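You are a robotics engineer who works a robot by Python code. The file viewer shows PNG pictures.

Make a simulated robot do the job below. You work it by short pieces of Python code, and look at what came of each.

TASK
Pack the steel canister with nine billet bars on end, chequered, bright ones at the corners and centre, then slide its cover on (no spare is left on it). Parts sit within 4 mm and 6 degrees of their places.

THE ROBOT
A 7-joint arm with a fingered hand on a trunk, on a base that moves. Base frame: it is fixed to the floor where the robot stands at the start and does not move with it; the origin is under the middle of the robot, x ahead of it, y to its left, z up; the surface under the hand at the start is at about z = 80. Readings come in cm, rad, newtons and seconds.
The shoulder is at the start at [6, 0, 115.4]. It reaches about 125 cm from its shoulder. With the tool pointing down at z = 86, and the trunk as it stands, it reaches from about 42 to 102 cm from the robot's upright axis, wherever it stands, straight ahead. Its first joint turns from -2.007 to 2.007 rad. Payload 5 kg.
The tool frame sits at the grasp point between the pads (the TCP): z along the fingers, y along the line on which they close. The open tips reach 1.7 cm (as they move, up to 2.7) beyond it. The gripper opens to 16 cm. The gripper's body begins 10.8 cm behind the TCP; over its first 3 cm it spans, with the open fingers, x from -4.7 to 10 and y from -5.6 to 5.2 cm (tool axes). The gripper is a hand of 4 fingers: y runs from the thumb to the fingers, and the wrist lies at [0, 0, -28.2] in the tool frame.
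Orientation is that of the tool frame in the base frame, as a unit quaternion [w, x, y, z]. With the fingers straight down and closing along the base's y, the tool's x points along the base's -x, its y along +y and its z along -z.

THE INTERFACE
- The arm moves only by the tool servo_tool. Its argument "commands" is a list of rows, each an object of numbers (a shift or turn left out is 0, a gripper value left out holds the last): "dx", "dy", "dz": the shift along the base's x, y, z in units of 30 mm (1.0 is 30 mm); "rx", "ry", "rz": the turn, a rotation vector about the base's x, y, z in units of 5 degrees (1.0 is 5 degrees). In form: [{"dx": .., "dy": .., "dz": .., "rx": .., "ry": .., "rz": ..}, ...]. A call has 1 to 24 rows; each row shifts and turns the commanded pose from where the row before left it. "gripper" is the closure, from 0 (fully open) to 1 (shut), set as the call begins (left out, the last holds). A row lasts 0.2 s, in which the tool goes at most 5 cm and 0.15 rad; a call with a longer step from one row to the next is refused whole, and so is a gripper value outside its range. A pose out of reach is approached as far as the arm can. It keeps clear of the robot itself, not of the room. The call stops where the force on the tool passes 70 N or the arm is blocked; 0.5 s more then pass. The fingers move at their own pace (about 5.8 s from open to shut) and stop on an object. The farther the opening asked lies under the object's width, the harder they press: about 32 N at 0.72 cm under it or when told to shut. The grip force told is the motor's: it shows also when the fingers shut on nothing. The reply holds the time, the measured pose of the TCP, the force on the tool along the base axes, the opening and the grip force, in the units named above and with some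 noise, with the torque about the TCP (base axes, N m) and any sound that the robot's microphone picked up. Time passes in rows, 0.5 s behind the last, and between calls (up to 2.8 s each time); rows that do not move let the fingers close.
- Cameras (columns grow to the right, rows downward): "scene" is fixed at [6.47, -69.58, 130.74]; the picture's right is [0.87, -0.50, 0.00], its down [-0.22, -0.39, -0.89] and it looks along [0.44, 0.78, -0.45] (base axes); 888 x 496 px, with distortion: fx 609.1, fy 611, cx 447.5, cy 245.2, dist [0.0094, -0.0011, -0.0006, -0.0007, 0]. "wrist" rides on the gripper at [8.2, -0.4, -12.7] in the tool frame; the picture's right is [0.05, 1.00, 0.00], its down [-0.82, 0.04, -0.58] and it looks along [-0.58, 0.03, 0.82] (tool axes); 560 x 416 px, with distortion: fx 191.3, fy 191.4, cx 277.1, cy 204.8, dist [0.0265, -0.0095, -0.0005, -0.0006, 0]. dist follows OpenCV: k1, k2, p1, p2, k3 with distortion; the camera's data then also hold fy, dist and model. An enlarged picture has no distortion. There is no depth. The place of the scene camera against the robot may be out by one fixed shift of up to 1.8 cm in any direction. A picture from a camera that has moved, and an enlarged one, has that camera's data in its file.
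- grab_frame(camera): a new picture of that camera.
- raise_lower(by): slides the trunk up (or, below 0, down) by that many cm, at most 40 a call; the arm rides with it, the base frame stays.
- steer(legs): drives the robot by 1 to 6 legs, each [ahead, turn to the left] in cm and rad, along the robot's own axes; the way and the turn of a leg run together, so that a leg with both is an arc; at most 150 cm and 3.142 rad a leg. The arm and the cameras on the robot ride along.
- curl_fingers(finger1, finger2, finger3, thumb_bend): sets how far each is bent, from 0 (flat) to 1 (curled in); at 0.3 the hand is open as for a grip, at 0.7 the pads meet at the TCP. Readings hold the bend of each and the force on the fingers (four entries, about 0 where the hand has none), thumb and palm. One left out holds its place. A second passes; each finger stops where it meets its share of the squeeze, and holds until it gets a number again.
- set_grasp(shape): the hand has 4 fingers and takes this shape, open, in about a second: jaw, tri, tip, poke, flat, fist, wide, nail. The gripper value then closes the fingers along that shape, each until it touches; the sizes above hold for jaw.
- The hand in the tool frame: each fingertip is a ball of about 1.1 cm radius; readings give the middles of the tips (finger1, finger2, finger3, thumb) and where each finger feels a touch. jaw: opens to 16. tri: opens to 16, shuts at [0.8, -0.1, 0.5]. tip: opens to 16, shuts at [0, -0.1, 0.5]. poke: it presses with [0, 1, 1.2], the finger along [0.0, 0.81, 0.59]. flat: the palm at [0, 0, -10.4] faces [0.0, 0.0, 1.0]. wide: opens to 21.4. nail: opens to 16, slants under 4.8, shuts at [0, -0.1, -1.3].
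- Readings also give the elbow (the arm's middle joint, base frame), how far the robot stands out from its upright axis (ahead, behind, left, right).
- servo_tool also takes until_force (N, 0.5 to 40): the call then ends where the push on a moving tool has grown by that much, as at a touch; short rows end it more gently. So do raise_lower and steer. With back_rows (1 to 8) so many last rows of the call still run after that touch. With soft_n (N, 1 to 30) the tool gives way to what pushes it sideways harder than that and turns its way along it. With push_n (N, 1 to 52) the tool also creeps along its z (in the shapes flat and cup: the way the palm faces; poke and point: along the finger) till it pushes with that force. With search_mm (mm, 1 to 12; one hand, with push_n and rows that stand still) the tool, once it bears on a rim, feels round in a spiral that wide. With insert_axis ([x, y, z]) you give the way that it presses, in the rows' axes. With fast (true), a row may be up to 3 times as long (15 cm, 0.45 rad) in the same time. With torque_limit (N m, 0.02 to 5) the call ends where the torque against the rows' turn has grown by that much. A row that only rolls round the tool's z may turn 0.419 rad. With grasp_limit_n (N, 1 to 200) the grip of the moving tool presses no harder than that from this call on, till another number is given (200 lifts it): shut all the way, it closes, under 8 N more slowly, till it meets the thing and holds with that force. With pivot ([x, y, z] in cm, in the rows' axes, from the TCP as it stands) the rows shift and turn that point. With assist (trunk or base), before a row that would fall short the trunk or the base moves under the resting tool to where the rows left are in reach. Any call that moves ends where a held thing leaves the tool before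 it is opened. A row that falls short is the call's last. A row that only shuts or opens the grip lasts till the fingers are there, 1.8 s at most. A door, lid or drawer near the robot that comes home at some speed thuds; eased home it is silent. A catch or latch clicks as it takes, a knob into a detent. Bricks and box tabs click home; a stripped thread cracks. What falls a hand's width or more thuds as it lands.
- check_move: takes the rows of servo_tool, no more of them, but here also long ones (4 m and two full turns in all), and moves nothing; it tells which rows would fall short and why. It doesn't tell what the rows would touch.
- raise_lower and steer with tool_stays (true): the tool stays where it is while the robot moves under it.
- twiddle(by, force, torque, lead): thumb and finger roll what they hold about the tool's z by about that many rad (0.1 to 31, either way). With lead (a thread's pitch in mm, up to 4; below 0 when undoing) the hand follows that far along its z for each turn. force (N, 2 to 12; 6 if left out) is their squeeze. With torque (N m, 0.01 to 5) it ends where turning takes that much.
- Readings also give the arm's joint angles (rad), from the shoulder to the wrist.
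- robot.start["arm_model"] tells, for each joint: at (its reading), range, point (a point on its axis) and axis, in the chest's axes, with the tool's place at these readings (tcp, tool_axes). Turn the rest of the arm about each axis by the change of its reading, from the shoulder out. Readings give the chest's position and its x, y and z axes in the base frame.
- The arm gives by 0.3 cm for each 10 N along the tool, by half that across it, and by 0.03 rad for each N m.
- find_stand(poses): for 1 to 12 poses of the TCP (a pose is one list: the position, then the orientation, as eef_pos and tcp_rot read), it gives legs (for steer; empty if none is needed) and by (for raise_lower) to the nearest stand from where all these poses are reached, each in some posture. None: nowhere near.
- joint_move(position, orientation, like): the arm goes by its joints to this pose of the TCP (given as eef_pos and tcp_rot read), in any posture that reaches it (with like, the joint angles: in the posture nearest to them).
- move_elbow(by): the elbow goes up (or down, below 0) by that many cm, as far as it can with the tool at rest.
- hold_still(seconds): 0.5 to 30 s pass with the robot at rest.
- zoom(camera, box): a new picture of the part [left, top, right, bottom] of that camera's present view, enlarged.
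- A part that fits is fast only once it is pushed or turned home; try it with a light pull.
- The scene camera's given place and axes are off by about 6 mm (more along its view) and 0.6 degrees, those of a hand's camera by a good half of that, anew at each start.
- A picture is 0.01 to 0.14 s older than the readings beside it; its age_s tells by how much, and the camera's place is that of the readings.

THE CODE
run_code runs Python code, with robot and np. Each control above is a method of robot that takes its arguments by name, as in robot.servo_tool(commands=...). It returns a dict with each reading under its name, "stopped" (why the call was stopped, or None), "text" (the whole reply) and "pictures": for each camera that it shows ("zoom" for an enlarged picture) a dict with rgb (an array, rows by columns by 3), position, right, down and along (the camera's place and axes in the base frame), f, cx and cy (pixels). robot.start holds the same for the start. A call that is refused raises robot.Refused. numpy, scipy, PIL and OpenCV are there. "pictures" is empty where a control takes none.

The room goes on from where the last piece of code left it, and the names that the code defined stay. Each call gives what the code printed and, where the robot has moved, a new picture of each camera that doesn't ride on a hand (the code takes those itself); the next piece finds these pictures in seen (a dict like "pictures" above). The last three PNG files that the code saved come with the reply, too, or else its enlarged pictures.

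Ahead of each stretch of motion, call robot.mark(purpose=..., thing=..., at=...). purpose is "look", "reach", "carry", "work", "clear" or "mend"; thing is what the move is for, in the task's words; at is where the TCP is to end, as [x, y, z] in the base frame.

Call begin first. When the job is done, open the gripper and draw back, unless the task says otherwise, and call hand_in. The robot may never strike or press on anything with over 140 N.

Request:
begin()

```text
The code runs in /workdir/runs/start0.
time: 0.0
eef_pos: [63.04, -15.37, 106.88]
tcp_rot: [-0.001, 0.0, 1.0, 0.001]
wrist_force: [0.7, -0.5, 0.5]
wrist_torque: [-0.02, -0.03, -0.02]
width: 16.01
grasp_force: 0.0
shape: jaw
bend: [0.3, 0.3, 0.3, 0.3]
finger forces: [0.1, 0.0, 0.1, 0.1, 0.1, 0.0]
fingertips: [[3.02, 8.98, 0.67], [0.03, 8.95, 0.78], [-2.97, 9.07, 0.69], [-0.01, -9.18, 0.37]]
joint angles: [0.635, 0.37, 0.452, 1.916, -0.202, 0.899, -1.655]
elbow: [24.65, -11.33, 160.66]
trunk travel left (down, up): [-50.9, 48.1]
robot x, y, heading: [0.01, -0.04, -0.003]
stands out: [68.7, 31.0, 35.0, 35.0]
chest position: [0.04, 0.02, 115.36]
chest axes: [[1.0, 0.0, -0.0001], [0.0, 1.0, 0.0], [0.0001, 0.0, 1.0]]
at 0 s; pictures: scene
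```

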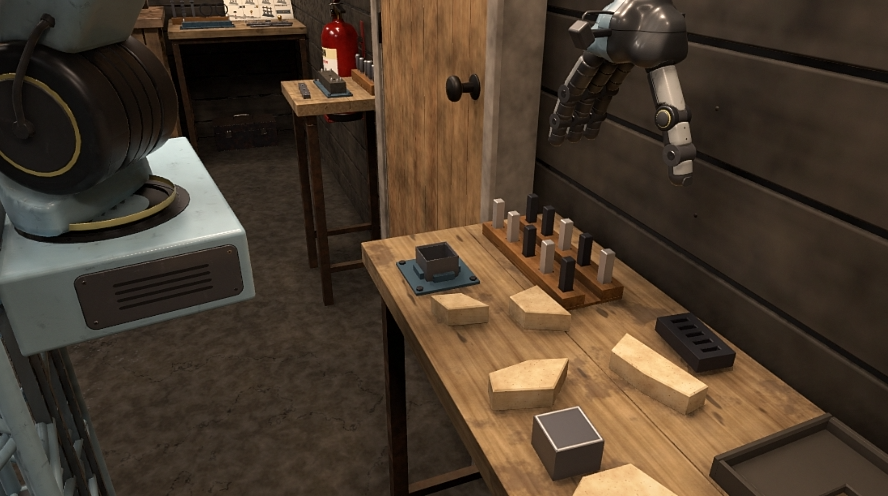

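```python
import json
from PIL import Image
print({k:v for k,v in robot.start.items() if k not in('pictures',)})
p=robot.start['pictures']
for k in p: print(k,{a:b for a,b in p[k].items() if a!='rgb'})
z1=robot.zoom(camera='scene',box=[380,220,500,310])
z2=robot.zoom(camera='scene',box=[470,180,640,320])
z3=robot.zoom(camera='scene',box=[500,385,640,495])
for i,z in enumerate([z1,z2,z3]):
    print(z['text']); q=z['pictures']['zoom']; print({a:b for a,b in q.items() if a!='rgb'}, q['rgb'].shape)
```

```text
{'stopped': None, 'text': 'time: 0.0\neef_pos: [63.04, -15.37, 106.88]\ntcp_rot: [-0.001, 0.0, 1.0, 0.001]\nwrist_force: [0.7, -0.5, 0.5]\nwrist_torque: [-0.02, -0.03, -0.02]\nwidth: 16.01\ngrasp_force: 0.0\nshape: jaw\nbend: [0.3, 0.3, 0.3, 0.3]\nfinger forces: [0.1, 0.0, 0.1, 0.1, 0.1, 0.0]\nfingertips: [[3.02, 8.98, 0.67], [0.03, 8.95, 0.78], [-2.97, 9.07, 0.69], [-0.01, -9.18, 0.37]]\njoint angles: [0.635, 0.37, 0.452, 1.916, -0.202, 0.899, -1.655]\nelbow: [24.65, -11.33, 160.66]\ntrunk travel left (down, up): [-50.9, 48.1]\nrobot x, y, heading: [0.01, -0.04, -0.003]\nstands out: [68.7, 31.0, 35.0, 35.0]\nchest position: [0.04, 0.02, 115.36]\nchest axes: [[1.0, 0.0, -0.0001], [0.0, 1.0, 0.0], [0.0001, 0.0, 1.0]]', 'time': 0.0, 'eef_pos': [63.04, -15.37, 106.88], 'tcp_rot': [-0.001, 0.0, 1.0, 0.001], 'wrist_force': [0.7, -0.5, 0.5], 'wrist_torque': [-0.02, -0.03, -0.02], 'width': 16.01, 'grasp_force': 0.0, 'shape': 'jaw', 'bend': [0.3, 0.3, 0.3, 0.3], 'finger forces': [0.1, 0.0, 0.1, 0.1, 0.1, 0.0], 'fingertips': [[3.02, 8.98, 0.67], [0.03, 8.95, 0.78], [-2.97, 9.07, 0.69], [-0.01, -9.18, 0.37]], 'joint angles': [0.635, 0.37, 0.452, 1.916, -0.202, 0.899, -1.655], 'elbow': [24.65, -11.33, 160.66], 'trunk travel left (down, up)': [-50.9, 48.1], 'robot x, y, heading':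 [0.01, -0.04, -0.003], 'stands out': [68.7, 31.0, 35.0, 35.0], 'chest position': [0.04, 0.02, 115.36], 'chest axes': [[1.0, 0.0, -0.0001], [0.0, 1.0, 0.0], [0.0001, 0.0, 1.0]], 'arm_model': {'at': [0.63547, 0.37036, 0.45169, 1.91602, -0.20211, 0.89954, -1.65492], 'range': [[-1.95477, 1.95477], [-0.31416, 2.70526], [-2.56563, 2.56563], [0.03491, 2.56563], [-2.86234, 2.86234], [-2.00713, 2.00713], [-3.00197, 3.00197]], 'point': [[5.99, 0.0, -9.99], [5.99, 0.0, 0.01], [10.35, -3.22, 13.97], [24.57, -11.36, 45.14], [38.62, -13.41, 39.28], [63.08, -15.45, 19.8], [63.08, -15.45, 12.8]], 'axis': [[0.0001, 0.0, -1.0], [0.5936, 0.8048, 0.0], [0.2913, -0.2149, 0.9322], [0.2067, 0.9656, 0.158], [0.7804, -0.0653, -0.6218], [0.084, 0.9965, 0.0008], [0.0003, 0.0008, -1.0]], 'slides': [False, False, False, False, False, False, False], 'tcp': [63.09, -15.43, -8.38], 'tool_axes': [[-1.0, 0.0, -0.0003], [0.0, 1.0, 0.0008], [0.0003, 0.0008, -1.0]]}}
scene {'position': array([  6.47, -69.58, 130.74]), 'right': array([ 0.8683, -0.4961,  0.    ]), 'down': array([-0.2231, -0.3905, -0.8931]), 'along': array([ 0.4431,  0.7755, -0.4498]), 'f': 609.1, 'cx': 447.5, 'cy': 245.2, 'fy': 611.0, 'dist': array([ 0.0094, -0.0011, -0.0006, -0.0007,  0.    ]), 'model': 'radial', 'age_s': 0.086}
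wrist {'position': array([ 54.78, -15.92, 119.7 ]), 'right': array([-5.220e-02,  9.987e-01,  9.000e-04]), 'down': array([0.8152, 0.0421, 0.5777]), 'along': array([ 0.5769,  0.0308, -0.8163]), 'f': 191.3, 'cx': 277.1, 'cy': 204.8, 'fy': 191.4, 'dist': array([ 0.0265, -0.0095, -0.0005, -0.0006,  0.    ]), 'model': 'radial', 'age_s': 0.039}
5.55 times; it has an f, cx and cy of its own
{'position': array([  6.47, -69.58, 130.74]), 'right': array([ 0.8683, -0.4961,  0.    ]), 'down': array([-0.2231, -0.3905, -0.8931]), 'along': array([ 0.4431,  0.7755, -0.4498]), 'f': 3381.7, 'cx': 485.4, 'cy': 139.4, 'age_s': 0.086} (498, 888, 3)
3.57 times; it has an f, cx and cy of its own
{'position': array([  6.47, -69.58, 130.74]), 'right': array([ 0.8683, -0.4961,  0.    ]), 'down': array([-0.2231, -0.3905, -0.8931]), 'along': array([ 0.4431,  0.7755, -0.4498]), 'f': 2175.4, 'cx': 60.0, 'cy': 231.9, 'age_s': 0.086} (498, 888, 3)
4.55 times; it has an f, cx and cy of its own
{'position': array([  6.47, -69.58, 130.74]), 'right': array([ 0.8683, -0.4961,  0.    ]), 'down': array([-0.2231, -0.3905, -0.8931]), 'along': array([ 0.4431,  0.7755, -0.4498]), 'f': 2772.7, 'cx': -113.6, 'cy': -634.5, 'age_s': 0.086} (498, 888, 3)
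at 0 s; pictures: 002_zoom.png, 003_zoom.png, 004_zoom.png
```

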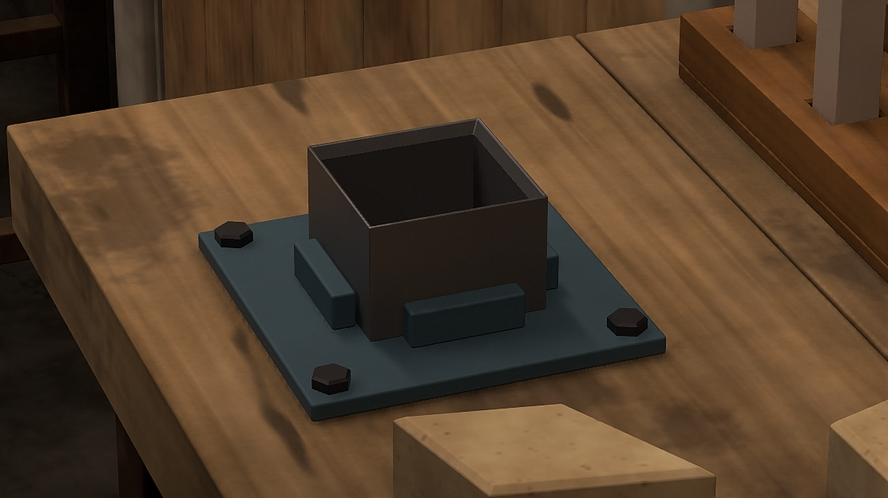

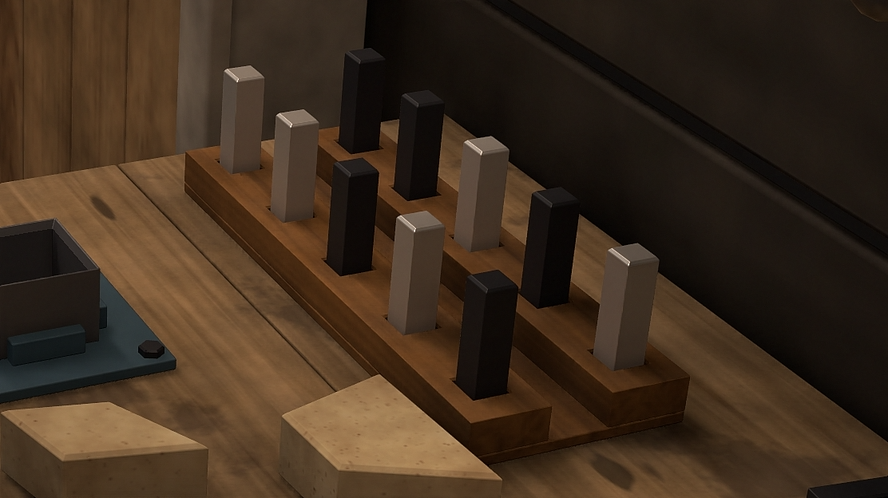

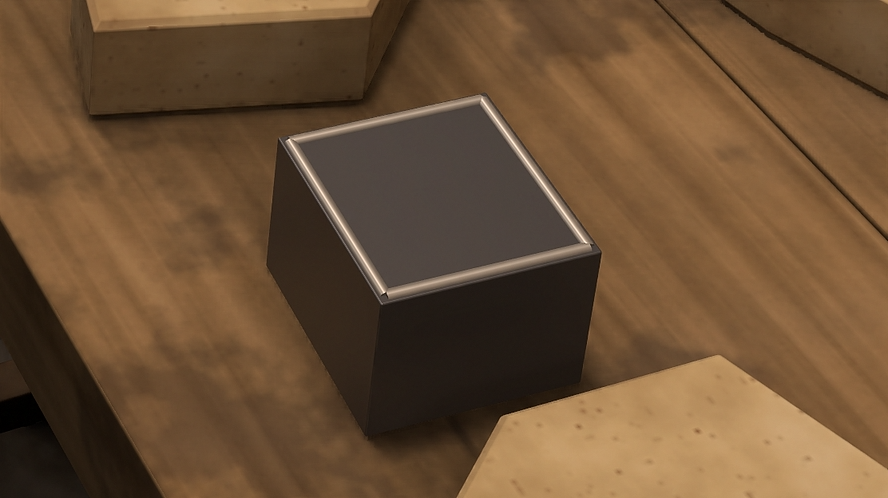

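```python
import cv2
Z={'can':z1['pictures']['zoom'],'rack':z2['pictures']['zoom'],'cover':z3['pictures']['zoom']}
w=robot.grab_frame(camera='wrist')
W0=w['pictures']['wrist']
Image.fromarray(W0['rgb']).resize((1120,832),Image.LANCZOS).save('w0.png')
def ray(p,u,v):
    fy=p.get('fy',p['f'])
    if 'dist' in p and p['dist'] is not None:
        K=np.array([[p['f'],0,p['cx']],[0,fy,p['cy']],[0,0,1.]])
        x,y=cv2.undistortPoints(np.array([[[u,v]]],float),K,np.array(p['dist'],float))[0,0]
    else:
        x=(u-p['cx'])/p['f'];y=(v-p['cy'])/fy
    d=np.array(p['along'])+x*np.array(p['right'])+y*np.array(p['down'])
    return np.array(p['position'],float),d/np.linalg.norm(d)
def onz(p,u,v,z):
    o,d=ray(p,u,v);return o+d*(z-o[2])/d[2]
def proj(p,X):
    X=np.atleast_2d(np.array(X,float))-np.array(p['position'])
    c=np.stack([X@np.array(p['right']),X@np.array(p['down']),X@np.array(p['along'])],1)
    fy=p.get('fy',p['f'])
    K=np.array([[p['f'],0,p['cx']],[0,fy,p['cy']],[0,0,1.]])
    d=np.array(p['dist'],float) if p.get('dist') is not None else np.zeros(5)
    return cv2.projectPoints(c,np.zeros(3),np.zeros(3),K,d)[0][:,0]
np.set_printoptions(precision=2,suppress=True,linewidth=160)
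for n,uv in dict(tablecorner=(8,126),plate1=(312,420),plate2=(665,352),plate3=(199,247)).items(): print(n,onz(Z['can'],*uv,80))
for uv in [(366,436),(581,382),(267,268)]: print('cover',onz(Z['cover'],*uv,80))
for uv in [(683,421),(185,192)]: print('rack',onz(Z['rack'],*uv,80))
```

```text
tablecorner [43.01 26.73 80.  ]
plate1 [43.28  4.85 80.  ]
plate2 [54.13  3.09 80.  ]
plate3 [44.93 15.84 80.  ]
cover [ 38.85 -35.17  80.  ]
cover [ 44.26 -36.41  80.  ]
cover [ 40.02 -29.82  80.  ]
rack [ 71.15 -11.91  80.  ]
rack [64.66 18.71 80.  ]
at 0 s; pictures: w0.png
```

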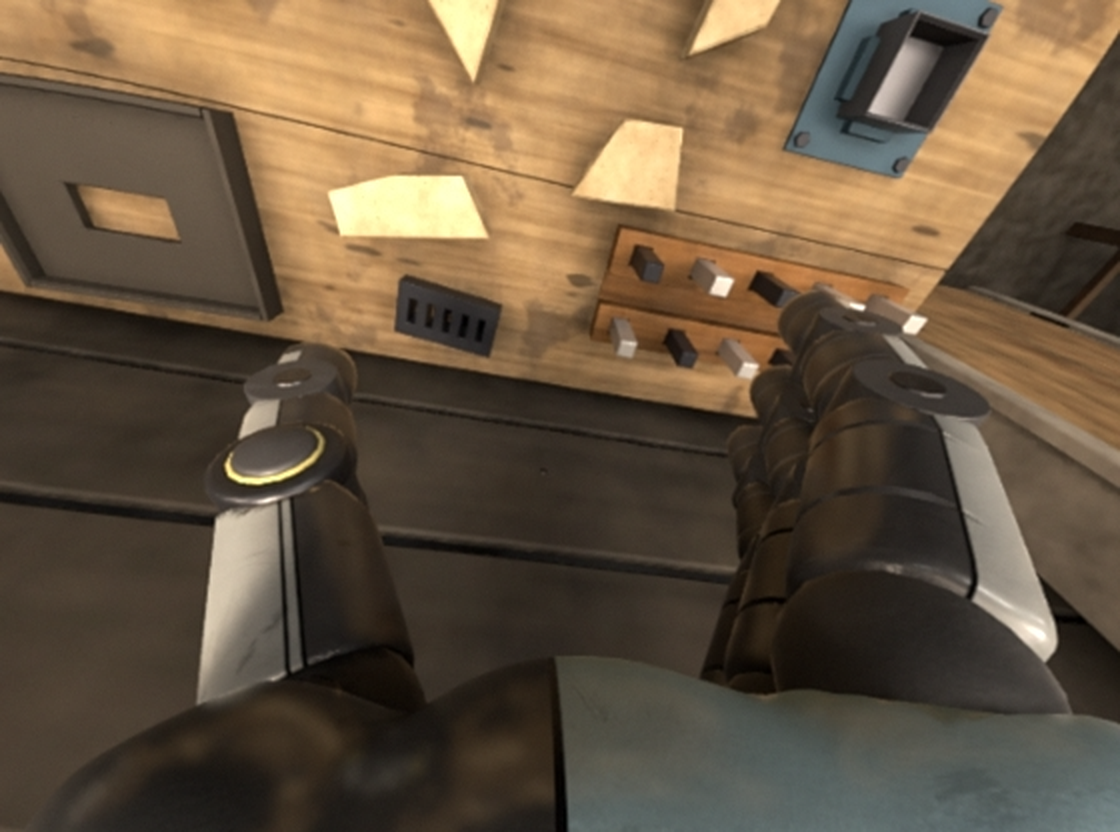

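```python
def zm(cam,box):
    return robot.zoom(camera=cam,box=box)['pictures']['zoom']
Z['wcan']=zm('wrist',[385,0,510,95])
Z['wrack']=zm('wrist',[290,105,400,195])
Z['wrack2']=zm('wrist',[365,120,475,205])
for k in ['wcan','wrack','wrack2']: print({a:b for a,b in Z[k].items() if a!='rgb'},Z[k]['rgb'].shape)
```

```text
{'position': array([ 54.78, -15.92, 119.7 ]), 'right': array([-0.05,  1.  ,  0.  ]), 'down': array([0.82, 0.04, 0.58]), 'along': array([ 0.58,  0.03, -0.82]), 'f': 825.7, 'cx': -450.2, 'cy': 878.8, 'age_s': 0.039} (414, 560, 3)
{'position': array([ 54.78, -15.92, 119.7 ]), 'right': array([-0.05,  1.  ,  0.  ]), 'down': array([0.82, 0.04, 0.58]), 'along': array([ 0.58,  0.03, -0.82]), 'f': 884.8, 'cx': -31.6, 'cy': 458.2, 'age_s': 0.039} (414, 560, 3)
{'position': array([ 54.78, -15.92, 119.7 ]), 'right': array([-0.05,  1.  ,  0.  ]), 'down': array([0.82, 0.04, 0.58]), 'along': array([ 0.58,  0.03, -0.82]), 'f': 939.6, 'cx': -412.9, 'cy': 412.3, 'age_s': 0.039} (414, 560, 3)
at 0 s; pictures: 006_zoom.png, 007_zoom.png, 008_zoom.png
```

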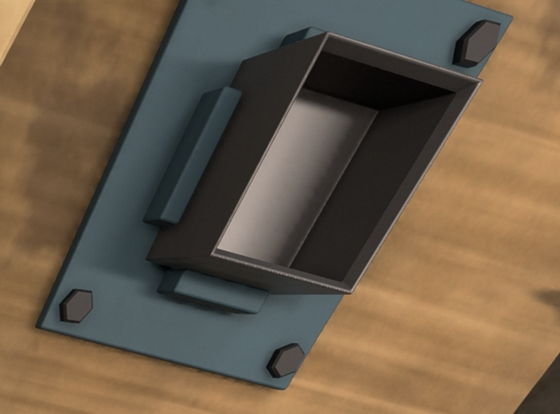

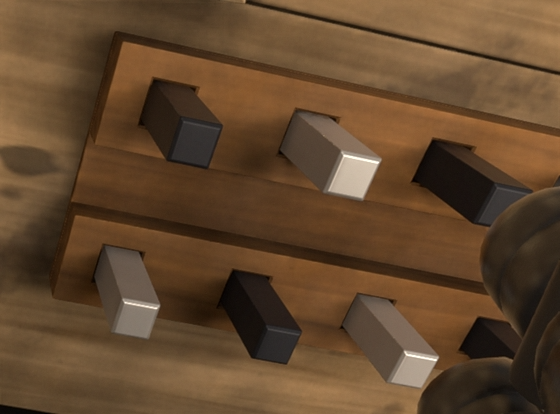

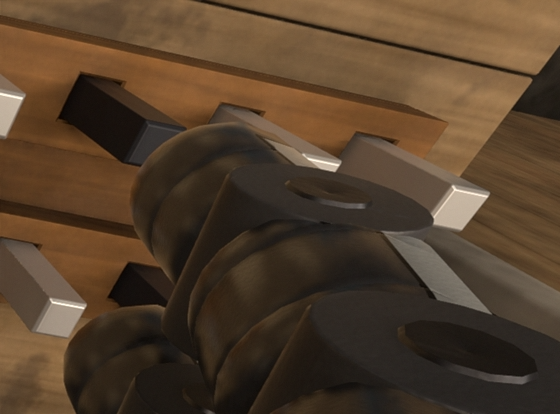

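```python
def tri(*obs):
    A=np.zeros((3,3));b=np.zeros(3);rs=[]
    for p,u,v in obs:
        o,d=ray(p,u,v);M=np.eye(3)-np.outer(d,d);A+=M;b+=M@o;rs.append((o,M))
    X=np.linalg.solve(A,b)
    return X,[round(float(np.linalg.norm(M@(X-o))),2) for o,M in rs]
# canister rim corners: (x-,y-), (x+,y-), (x+,y+), (x-,y+)
sc=[(369,227),(547.5,196.5),(478,119),(307.5,146.5)]
wc=[(329,31),(210,255),(353,293),(481,80)]
P=[]
for a,b in zip(sc,wc):
    X,r=tri((Z['can'],*a),(Z['wcan'],*b));P.append(X);print(X,r)
print([np.linalg.norm(P[i]-P[(i+1)%4]) for i in range(4)])
print('plate',tri((Z['can'],665,337),(Z['wcan'],39,326)),tri((Z['can'],199,233),(Z['wcan'],513,16)))
print('canfoot',tri((Z['can'],545,309),(Z['wcan'],147,260)))
for n,a,b in [('A0',(492,279),(195,143)),('A1',(420,218),(353,176)),('A4',(243,72),(462,210)),('B0',(633,251),(135,320)),('B1',(554,195),(275,346)),('B2',(486,143),(412,369))]:
    print(n,tri((Z['rack'],*a),(Z['wrack2' if n=='A4' else 'wrack'],*b)))
print('rack',tri((Z['rack'],473,424),(Z['wrack'],123,41)),tri((Z['rack'],689,376),(Z['wrack'],55,296)))
Z['hand']=zm('scene',[530,60,720,200])
Z['r1']=zm('scene',[485,188,590,271])
Z['r2']=zm('scene',[525,225,630,308])
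```

```text
[46.85  7.82 83.88] [0.09, 0.09]
[52.42  6.99 83.83] [0.07, 0.07]
[53.22 12.63 83.8 ] [0.05, 0.05]
[47.65 13.3  83.88] [0.12, 0.12]
[np.float64(5.632827295700357), np.float64(5.688819840246198), np.float64(5.610187776842606), np.float64(5.54257280422781)]
plate (array([54.71,  3.83, 79.92]), [0.11, 0.11]) (array([45.31, 16.42, 80.04]), [0.13, 0.13])
canfoot (array([52.45,  7.13, 79.91]), [0.06, 0.06])
A0 (array([63.51, -7.19, 86.94]), [0.03, 0.03])
A1 (array([64.36, -1.16, 87.05]), [0.04, 0.04])
A4 (array([67.04, 17.14, 87.05]), [0.0, 0.0])
B0 (array([70.63, -8.22, 86.95]), [0.05, 0.05])
B1 (array([71.47, -2.17, 86.94]), [0.11, 0.11])
B2 (array([72.26,  3.79, 87.05]), [0.03, 0.03])
rack (array([61.2 , -9.42, 81.56]), [0.01, 0.01]) (array([ 72.27, -10.9 ,  81.46]), [0.02, 0.02])
at 0 s; pictures: 009_zoom.png, 010_zoom.png, 011_zoom.png
```

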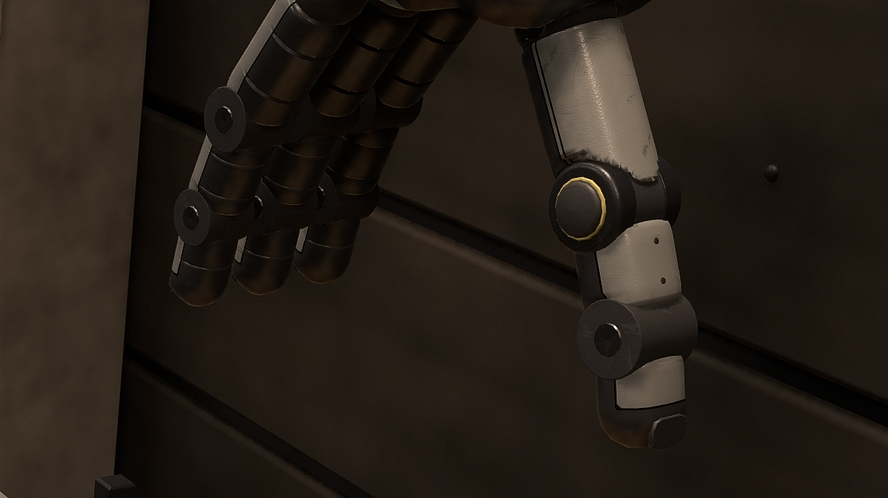

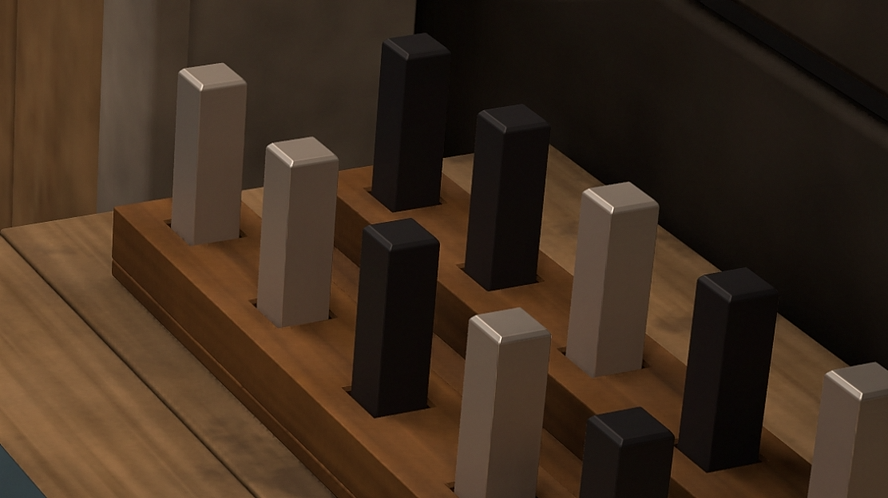

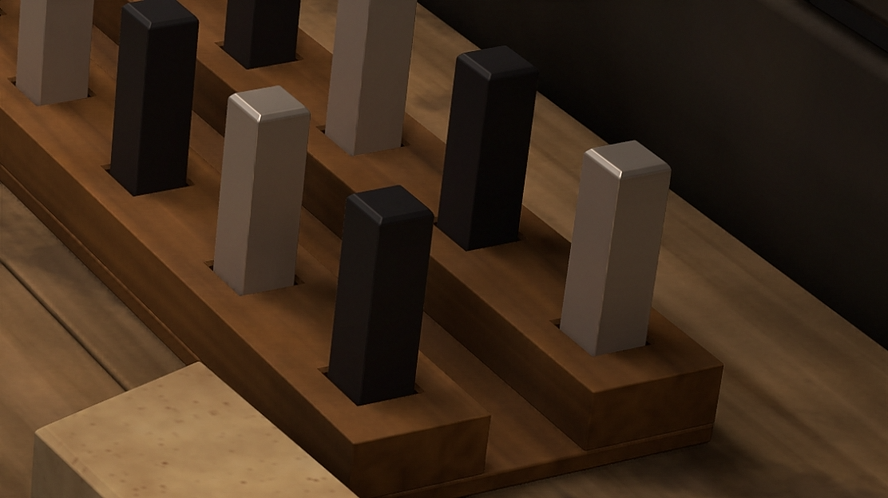

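```python
from scipy.spatial.transform import Rotation as Rot
from scipy.optimize import least_squares
def Rq(q): return Rot.from_quat([q[1],q[2],q[3],q[0]]).as_matrix()
def bright(im,g=0.55):
    return (255*(im/255.)**g).astype(np.uint8)
def tipsW(r):
    return np.array(r['eef_pos'])+np.array(r['fingertips'])@Rq(r['tcp_rot']).T
def drawtips(p,r,im=None,s=1):
    if im is None: im=cv2.resize(bright(p['rgb']),None,fx=s,fy=s,interpolation=cv2.INTER_CUBIC)
    for X in tipsW(r):
        d=X-np.array(p['position']);d/=np.linalg.norm(d)
        a=np.cross(d,[0,0,1.]);a/=np.linalg.norm(a);b=np.cross(d,a)
        t=np.linspace(0,2*np.pi,40)
        uv=(proj(p,X+1.1*(np.outer(np.cos(t),a)+np.outer(np.sin(t),b)))+.5)*s-.5
        for q in uv: cv2.circle(im,(int(round(q[0])),int(round(q[1]))),1,(0,255,0),-1)
    return im
Image.fromarray(drawtips(Z['hand'],robot.start)).save('a.png')
Image.fromarray(drawtips(W0,robot.start,s=2)).save('b.png')
print(w.keys(), w['text'])
tops={'A0':(492,279),'A1':(420,218),'A2':(356,165),'A3':(296,116),'A4':(243,72),'B0':(633,251),'B1':(554,195),'B2':(486,143),'B3':(422,97),'B4':(364,54)}
for k,v in tops.items(): print(k,onz(Z['rack'],*v,87.0))
```

```text
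dict_keys(['stopped', 'text', 'taken', 'pictures']) taken
A0 [63.41 -7.25 87.  ]
A1 [64.41 -1.04 87.  ]
A2 [65.31  4.99 87.  ]
A3 [66.19 11.16 87.  ]
A4 [67.11 17.24 87.  ]
B0 [70.49 -8.28 87.  ]
B1 [71.28 -2.21 87.  ]
B2 [72.32  3.9  87.  ]
B3 [73.17  9.95 87.  ]
B4 [74.12 16.11 87.  ]
at 0 s; pictures: a.png, b.png
```

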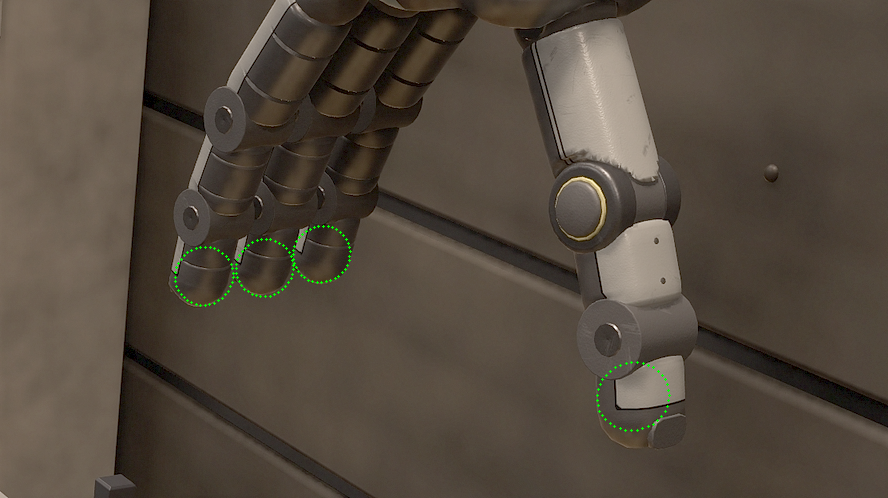

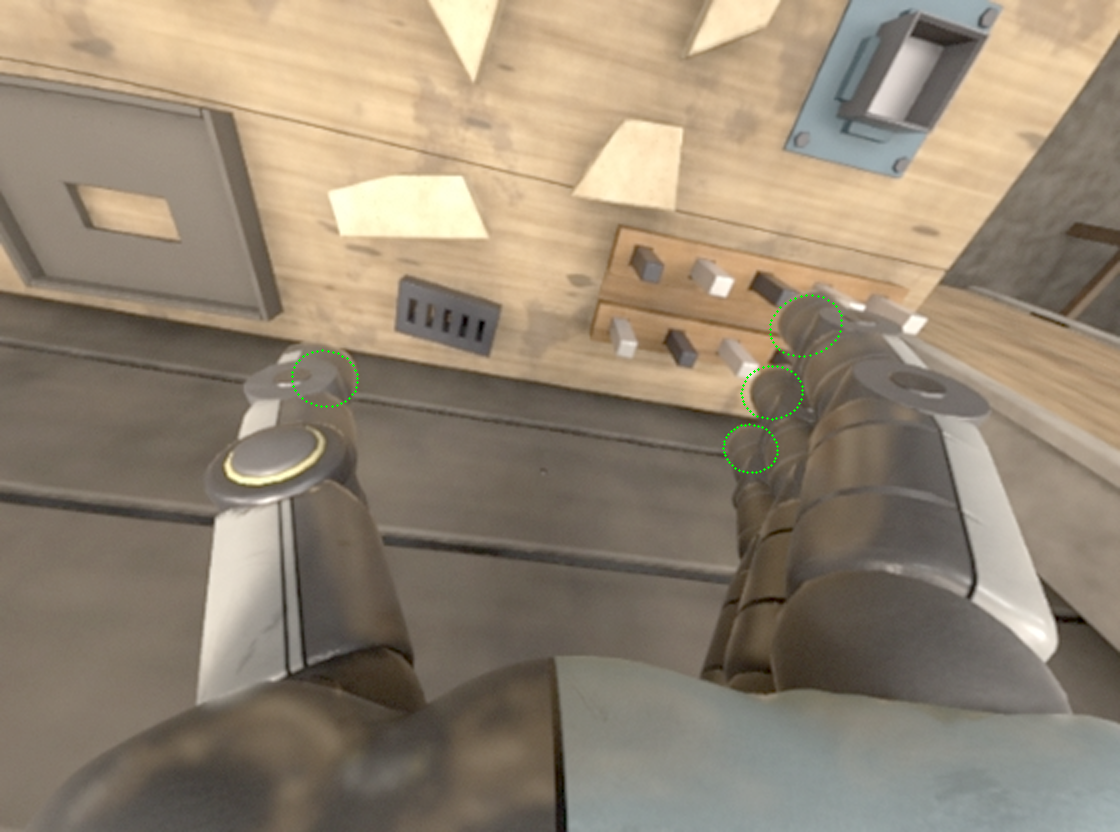

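```python
YAW=np.radians(-8.3)
R0=np.diag([-1.,1,-1])
def Ry(yaw): return Rot.from_rotvec([0,0,yaw]).as_matrix()@R0
S={'r':robot.start}
LOG=[]
def show(r,keys=('time','eef_pos','wrist_force','wrist_torque','width','grasp_force','finger forces','fingertips','joint angles')):
    e=Rot.from_matrix(Rq(r['tcp_rot'])@R0.T).as_euler('ZYX',degrees=True)
    print('stopped:',r['stopped'],'| yaw,pitch,roll',e,'|',{k:r.get(k) for k in keys})
def rows_for(pts,Rt=None,n=None,speed=14.,rspan=(0,1),rad=2.0,start=None):
    """smooth path from the present pose through pts (corners rounded by rad)"""
    p0=np.array(S['r']['eef_pos']) if start is None else np.array(start[0]);Rs=Rq(S['r']['tcp_rot']) if start is None else start[1]
    P=[p0]+[np.array(p,float) for p in pts]
    C=[P[0]]
    for i in range(1,len(P)-1):
        a,b,c=P[i-1],P[i],P[i+1]
        la,lc=np.linalg.norm(a-b),np.linalg.norm(c-b)
        if la<1e-6 or lc<1e-6: continue
        a1=b+(a-b)/la*min(rad,la*.5);c1=b+(c-b)/lc*min(rad,lc*.5)
        for t in np.linspace(0,1,12): C.append((1-t)**2*a1+2*t*(1-t)*b+t*t*c1)
    C.append(P[-1]);C=np.array(C)
    s=np.r_[0,np.cumsum(np.linalg.norm(np.diff(C,axis=0),axis=1))];L=s[-1]
    rv=np.zeros(3) if Rt is None else Rot.from_matrix(Rt@Rs.T).as_rotvec()
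    if n is None: n=int(min(24,max(2,np.ceil(L/speed/0.2)+1,np.ceil(np.linalg.norm(rv)/0.085/(rspan[1]-rspan[0])))))
    t=np.linspace(0,1,n+1);e=t*t*(3-2*t)*.8+.2*t
    Q=np.stack([np.interp(e*L,s,C[:,k]) for k in range(3)],1)
    tr=np.clip((t-rspan[0])/(rspan[1]-rspan[0]),0,1);er=tr*tr*(3-2*tr)*.7+.3*tr
    rows=[]
    for i in range(n):
        d=(Q[i+1]-Q[i])/3;r=np.degrees(rv*(er[i+1]-er[i]))/5
        rows.append(dict(dx=float(d[0]),dy=float(d[1]),dz=float(d[2]),rx=float(r[0]),ry=float(r[1]),rz=float(r[2])))
    return rows
def servo(rows,**kw):
    r=robot.servo_tool(commands=rows,**kw);S['r']=r;LOG.append(r);show(r);return r
def go(pts,Rt=None,n=None,speed=14.,rspan=(0,1),rad=2.0,start=None,**kw):
    return servo(rows_for(pts,Rt,n,speed,rspan,rad,start),**kw)
tgt=[65.3,5.0,92.0]
robot.mark(purpose='reach',thing='dark billet bar',at=[65.3,5.0,86.6])
r=robot.set_grasp(shape='tip');S['r']=r;show(r)
r=go([[65.3,5.0,98],tgt],Ry(YAW),n=20,rad=5,gripper=0.79)
print(r['text']);print(r['pictures'].keys())
W1=robot.grab_frame(camera='wrist')['pictures']['wrist']
Image.fromarray(drawtips(W1,r,s=2)).save('b.png')
```

```text
stopped: None | yaw,pitch,roll [0.   0.11 0.23] | {'time': 0.9, 'eef_pos': [63.04, -15.37, 106.88], 'wrist_force': [-0.3, 0.0, 0.9], 'wrist_torque': [-0.02, -0.02, 0.0], 'width': 16.01, 'grasp_force': 0.1, 'finger forces': [0.0, 0.1, 0.0, 0.0, 0.0, 0.0], 'fingertips': [[3.03, 11.82, -0.84], [0.03, 8.95, 0.78], [-3.03, 11.81, -0.9], [0.03, -9.33, 0.4]], 'joint angles': [0.635, 0.37, 0.452, 1.916, -0.202, 0.899, -1.655]}
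stopped: None | yaw,pitch,roll [-8.38  0.09 -0.35] | {'time': 5.4, 'eef_pos': [65.24, 4.85, 92.1], 'wrist_force': [-1.2, 1.0, 0.3], 'wrist_torque': [0.0, 0.0, 0.01], 'width': 3.35, 'grasp_force': 0.1, 'finger forces': [0.0, 0.0, 0.1, 0.0, 0.0, 0.1], 'fingertips': [[3.01, 12.49, -1.51], [0.01, 2.74, 0.74], [-3.04, 12.46, -1.53], [-0.07, -2.99, 0.42]], 'joint angles': [0.206, 0.578, 0.361, 1.986, -0.337, 0.639, -1.049]}
time: 5.4
eef_pos: [65.24, 4.85, 92.1]
tcp_rot: [-0.001, 0.073, 0.997, -0.003]
wrist_force: [-1.2, 1.0, 0.3]
wrist_torque: [0.0, 0.0, 0.01]
width: 3.35
grasp_force: 0.1
shape: tip
bend: [0.02, 0.62, 0.02, 0.61]
finger forces: [0.0, 0.0, 0.1, 0.0, 0.0, 0.1]
fingertips: [[3.01, 12.49, -1.51], [0.01, 2.74, 0.74], [-3.04, 12.46, -1.53], [-0.07, -2.99, 0.42]]
joint angles: [0.206, 0.578, 0.361, 1.986, -0.337, 0.639, -1.049]
elbow: [36.44, -4.97, 155.01]
joints allow a turn about the tool's z of: [5.236, -2.618]
trunk travel left (down, up): [-50.9, 48.1]
robot x, y, heading: [0.01, -0.04, -0.003]
stands out: [72.0, 31.0, 35.0, 35.0]
chest position: [0.03, 0.02, 115.36]
chest axes: [[1.0, 0.0, 0.0], [0.0, 1.0, 0.0], [0.0, 0.0, 1.0]]
dict_keys([])
at 5 s; pictures: scene, b.png
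```

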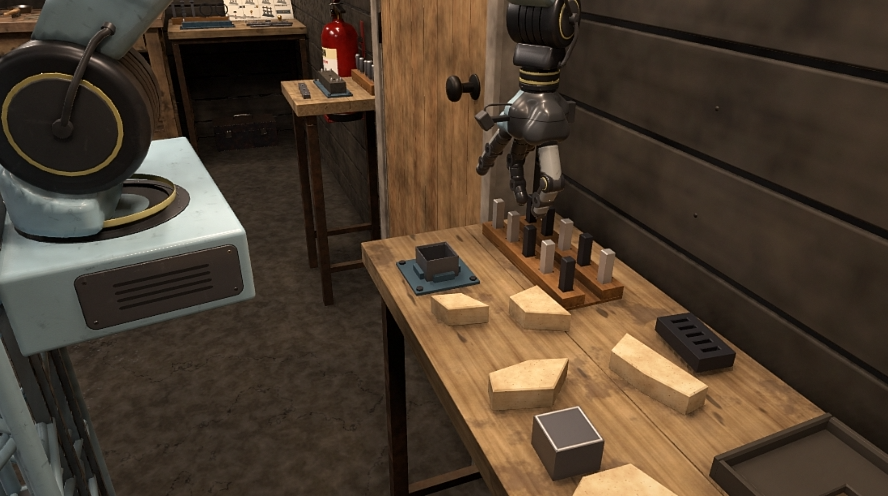

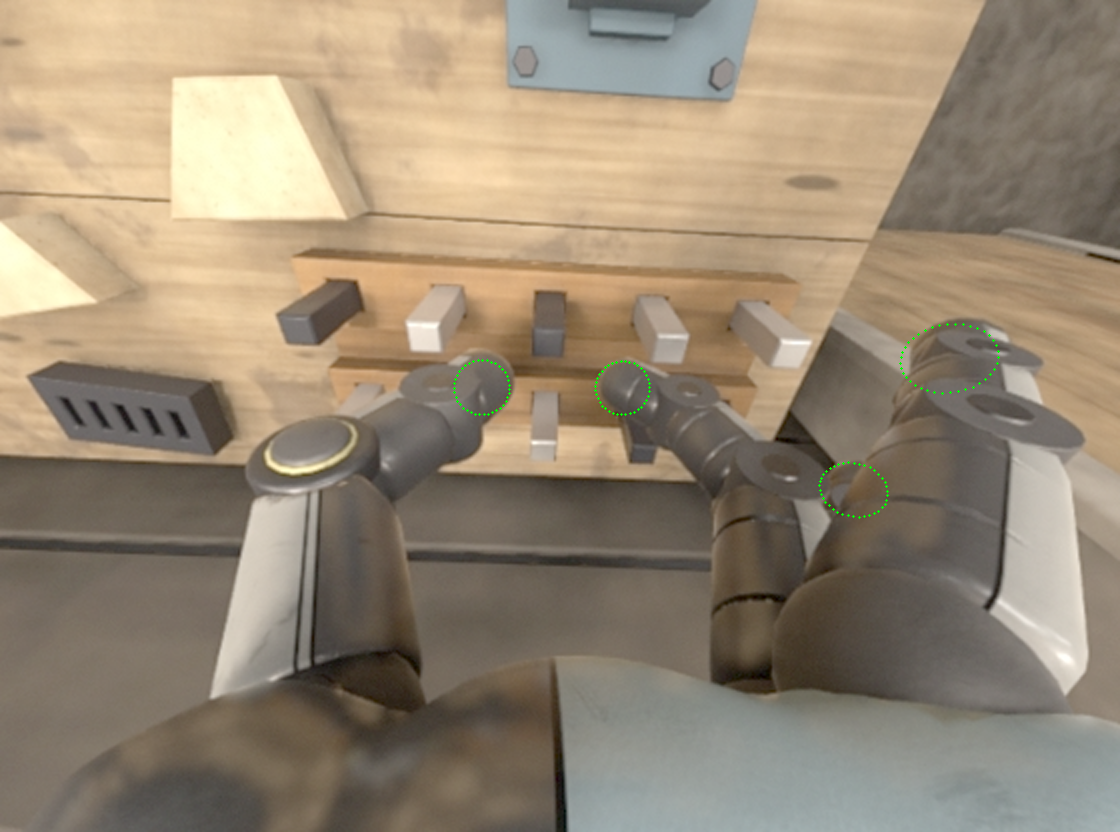

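```python
R1=r
Z['w1a']=zm('wrist',[130,115,254,207]);Z['w1c']=zm('wrist',[295,115,419,207]);Z['w1p']=zm('wrist',[250,0,384,100])
Z['w1b']=zm('wrist',[190,120,370,240])
Z['h1']=zm('scene',[480,140,600,240])
Image.fromarray(drawtips(Z['h1'],r,s=1.5)).save('a.png')
Image.fromarray(drawtips(Z['w1b'],r,s=2)).save('b.png')
Image.fromarray(np.vstack([np.hstack([Z['w1a']['rgb'],Z['w1c']['rgb']]),np.hstack([Z['w1p']['rgb'],Z['w1b']['rgb']])])).save('c.png')
for k in ['w1a','w1b','w1c','w1p']: print(Z[k]['position'].tolist(),Z[k]['right'].tolist(),Z[k]['along'].tolist(),Z[k]['f'])
print(W1['position'].tolist(),W1['right'].tolist(),W1['along'].tolist())
for p,rr in [(W0,robot.start),(W1,r)]:
    R=Rq(rr['tcp_rot']);print(R.T@(p['position']-rr['eef_pos']),(R.T@p['right']).round(4).tolist(),(R.T@p['along']).round(4).tolist())
```

```text
[57.02, 5.66, 104.85] [0.0945, 0.9955, -0.0063] [0.5738, -0.0596, -0.8168] 865.8
[57.02, 5.66, 104.85] [0.0945, 0.9955, -0.0063] [0.5738, -0.0596, -0.8168] 598.7
[57.02, 5.66, 104.85] [0.0945, 0.9955, -0.0063] [0.5738, -0.0596, -0.8168] 865.0
[57.02, 5.66, 104.85] [0.0945, 0.9955, -0.0063] [0.5738, -0.0596, -0.8168] 808.7
[57.02, 5.66, 104.85] [0.0945, 0.9955, -0.0063] [0.5738, -0.0596, -0.8168]
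[  8.29  -0.52 -12.8 ] [0.0522, 0.9987, 0.0012] [-0.5785, 0.0292, 0.8152]
[  8.27  -0.47 -12.73] [0.0515, 0.9987, 0.0003] [-0.5776, 0.0296, 0.8157]
at 5 s; pictures: a.png, b.png, c.png
```

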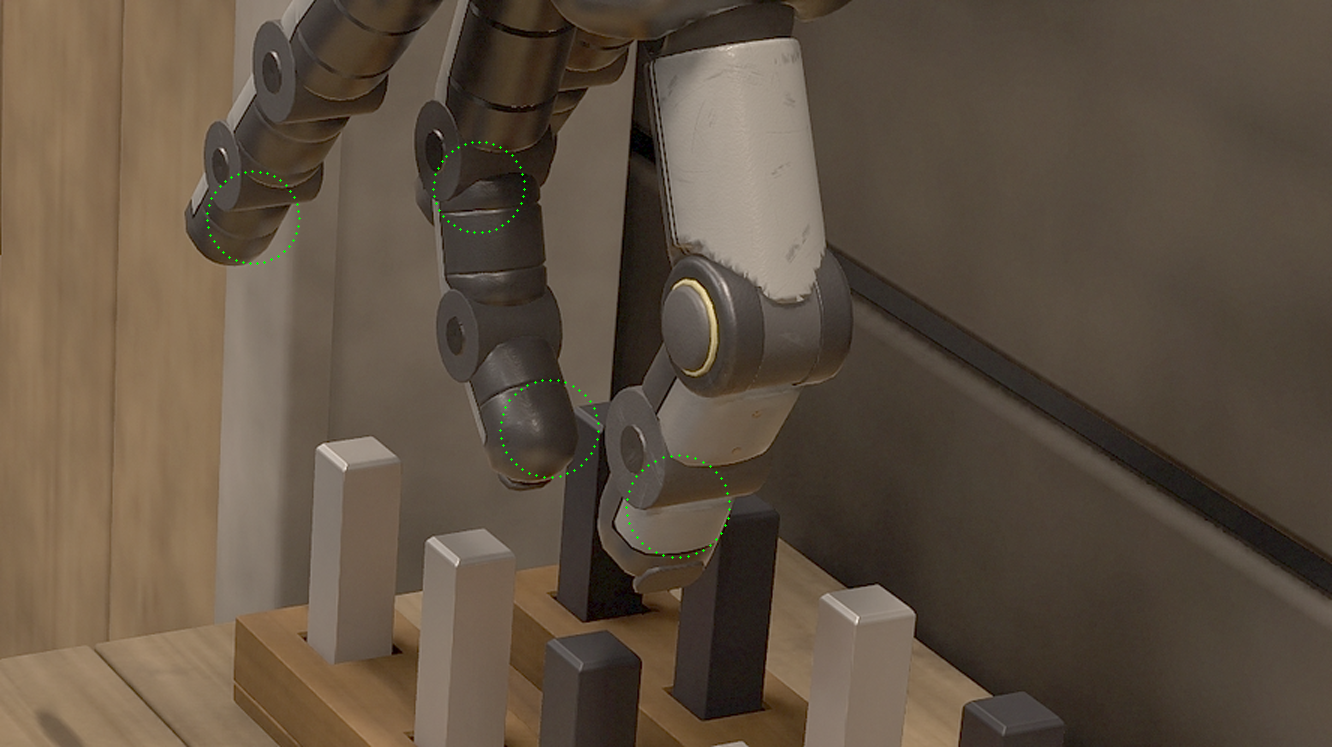

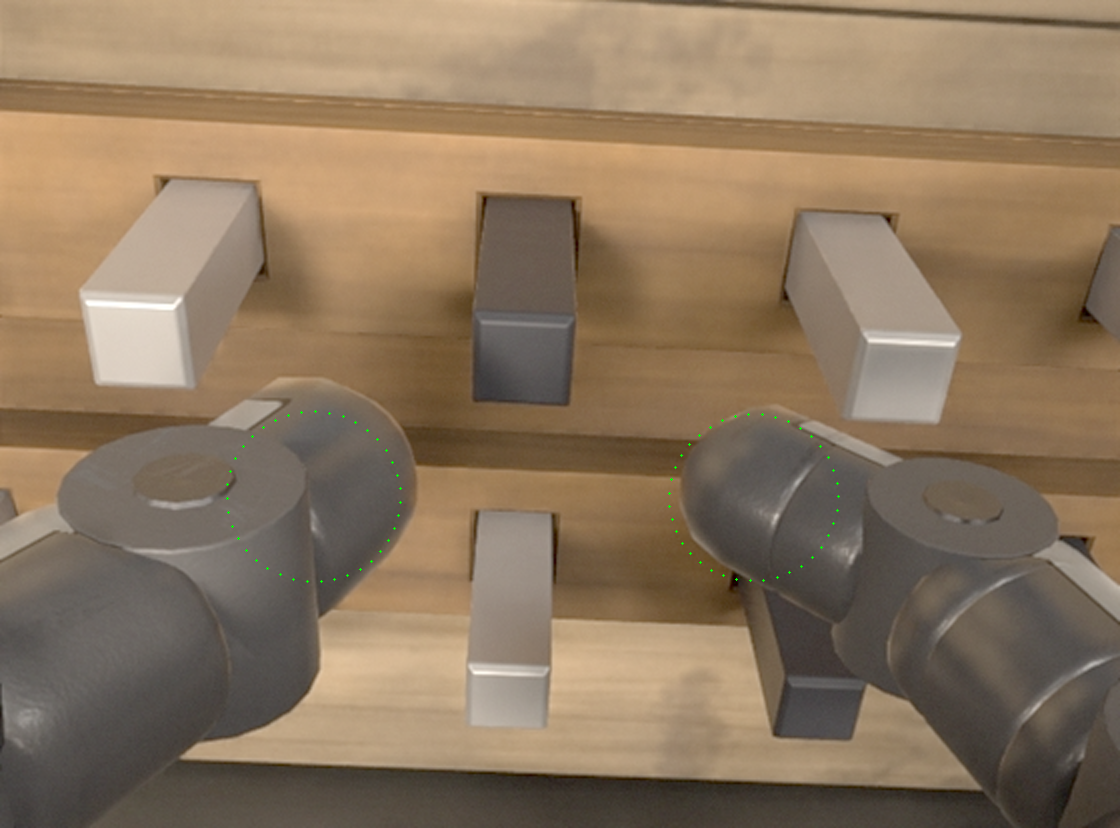

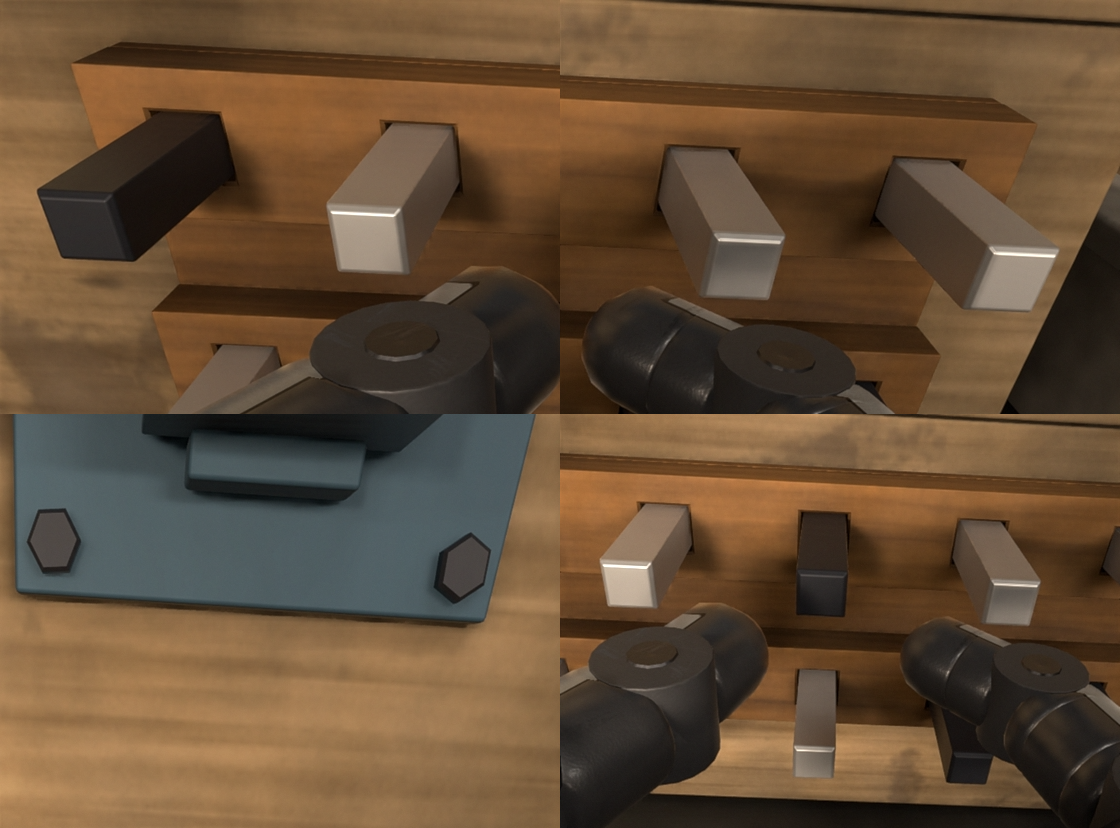

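```python
src=r'''
import numpy as np, cv2
from scipy.spatial.transform import Rotation as Rot
from scipy.optimize import least_squares
from scipy.ndimage import map_coordinates, gaussian_filter
def RV(v): return cv2.Rodrigues(np.array(v,float))[0]
def camR(p):
    M=np.stack([p['right'],p['down'],p['along']],1);u,s,vt=np.linalg.svd(M);return u@vt
class Cam:
    def __init__(s,p,R=None,t=None):
        s.p=p;s.R=camR(p) if R is None else R;s.t=np.array(p['position'],float) if t is None else t
    def proj(s,X):
        c=(np.atleast_2d(X)-s.t)@s.R
        return np.stack([c[:,0]/c[:,2]*s.p['f']+s.p['cx'],c[:,1]/c[:,2]*s.p['f']+s.p['cy']],1)
    def ray(s,u,v):
        d=s.R@np.array([(u-s.p['cx'])/s.p['f'],(v-s.p['cy'])/s.p['f'],1]);return d/np.linalg.norm(d)
    def onz(s,u,v,z):
        d=s.ray(u,v);return s.t+d*(z-s.t[2])/d[2]
SG=np.array([[-1,-1],[1,-1],[1,1],[-1,1.]])
def rings(c,R,lv):
    return np.concatenate([np.c_[SG*h,np.full(4,z)] for h,z in lv])@R.T+c
def ring_edges(V,o,crease=True,caps=(True,True),allvis=False):
    n=len(V)//4;cen=V.mean(0)
    def vis(idx):
        a=V[list(idx)];nn=np.cross(a[1]-a[0],a[3]-a[0]);m=a.mean(0)
        nn/=np.linalg.norm(nn)
        if nn@(m-cen)<0: nn=-nn
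        return nn@(o-m)/np.linalg.norm(o-m)
    F={(k,i):vis([4*k+i,4*k+(i+1)%4,4*k+4+(i+1)%4,4*k+4+i]) for k in range(n-1) for i in range(4)}
    for i in range(4): F[(-1,i)]=vis(range(4));F[(n-1,i)]=vis(range(4*n-4,4*n))
    E=[]
    for k in range(n):
        if (k<n/2 and not caps[0]) or (k>=n/2 and not caps[1]): continue
        for i in range(4):
            a,b=F[(k-1,i)]>0,F[(k,i)]>0
            if a!=b or (allvis and a): E.append((4*k+i,4*k+(i+1)%4))
    for k in range(n-1):
        if np.linalg.norm(V[4*k]-V[4*k+4])<1: continue
        for i in range(4):
            a,b=F[(k,(i-1)%4)],F[(k,i)]
            if (a>0)!=(b>0) or (crease and min(a,b)>0.1): E.append((4*k+i,4*k+4+i))
    return E
def hit_box(o,X,c,R,lo,hi):
    oo=(o-c)@R;d=(X-o)@R
    with np.errstate(divide='ignore',invalid='ignore'):
        t1=(np.array(lo)-oo)/d;t2=(np.array(hi)-oo)/d
    tn=np.minimum(t1,t2).max(1);tf=np.maximum(t1,t2).min(1)
    return (tn<tf)&(tn<1)&(tf>0)
def hit_sph(o,X,c,r):
    d=X-o;t=np.clip(d@(c-o)/(d*d).sum(1),0,1)
    return np.linalg.norm(o+t[:,None]*d-c,axis=1)<r
def prep(p):
    if '_g' not in p: p['_g']=np.stack([gaussian_filter(p['rgb'][...,k].astype(float),0.7) for k in range(3)])
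    return p['_g']
def search(p,uv,nrm,k,thr=2.0):
    g=prep(p);s=np.arange(-k-1,k+1.01,0.25);tn=np.stack([-nrm[:,1],nrm[:,0]],1)
    pr=0
    for a in (-2,-1,0,1,2):
        Q=uv[:,None]+s[None,:,None]*nrm[:,None]+a*tn[:,None]
        pr=pr+np.stack([map_coordinates(g[c],[Q[...,1],Q[...,0]],order=1,mode='nearest') for c in range(3)])/5
    gr=np.sqrt(((pr[...,8:]-pr[...,:-8])**2).sum(0))/2;ss=s[4:-4]
    i=(gr*np.exp(-.5*(ss/(k*1.0))**2)).argmax(1)
    for _ in range(4):
        ii=np.clip(i[:,None]+np.array([-1,0,1]),0,len(ss)-1);i=ii[np.arange(len(i)),np.take_along_axis(gr,ii,1).argmax(1)]
    m=gr[np.arange(len(i)),i]
    return uv+ss[i][:,None]*nrm,(m>thr)&(i>0)&(i<len(ss)-1)
'''
open('vt.py','w').write(src);exec(src)
Rm=Rq(robot.start['tcp_rot']).T@camR(W0);Rm=(Rot.from_matrix([Rm,Rq(R1['tcp_rot']).T@camR(W1)]).mean()).as_matrix()
tm=np.array([8.28,-0.51,-12.79])
def toolpose(p):
    R=camR(p)@Rm.T;return np.array(p['position'])-R@tm,R
# finger joints in the tool frame
c=Cam(Z['w1b'],Rm,tm)
for n,uv,x in [('fDIP',(963/2,497/2),1.25),('tIP',(183/2,480/2),1.45)]:
    d=c.ray(*uv);print(n,c.t+d*(x-c.t[0])/d[0])
for uv,x in [((868/2,497/2),1.1),((1057/2,520/2),1.1),((60/2,490/2),1.3),((305/2,485/2),1.3)]:
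    d=c.ray(*uv);print(c.t+d*(x-c.t[0])/d[0])
c=Cam(W1,Rm,tm)
for n,uv,x in [('fPIP',(780/2,466/2),1.35),('tMP',(306/2,447/2),1.9)]:
    d=c.ray(*uv);print(n,c.t+d*(x-c.t[0])/d[0])
print(toolpose(W0)[0],toolpose(W1)[0])
Z['can6']=zm('scene',[385,220,500,300])
Image.fromarray(cv2.resize(bright(Z['can6']['rgb'][110:400,260:600]),None,fx=3.5,fy=3.5,interpolation=cv2.INTER_CUBIC)).save('a.png')
Image.fromarray(cv2.resize(bright(Z['wcan']['rgb'][10:320,130:500]),None,fx=3.2,fy=3.2,interpolation=cv2.INTER_CUBIC)).save('b.png')
```

```text
fDIP [ 1.25  4.69 -1.12]
tIP [ 1.45 -4.   -1.83]
[ 1.1   3.65 -0.97]
[ 1.1   5.77 -1.29]
[ 1.3 -5.3 -1.9]
[ 1.3  -2.75 -1.58]
fPIP [ 1.35  5.98 -5.21]
tMP [ 1.9  -6.18 -5.79]
[ 63.04 -15.39 106.9 ] [65.25  4.89 92.04]
at 5 s; pictures: a.png, b.png
```

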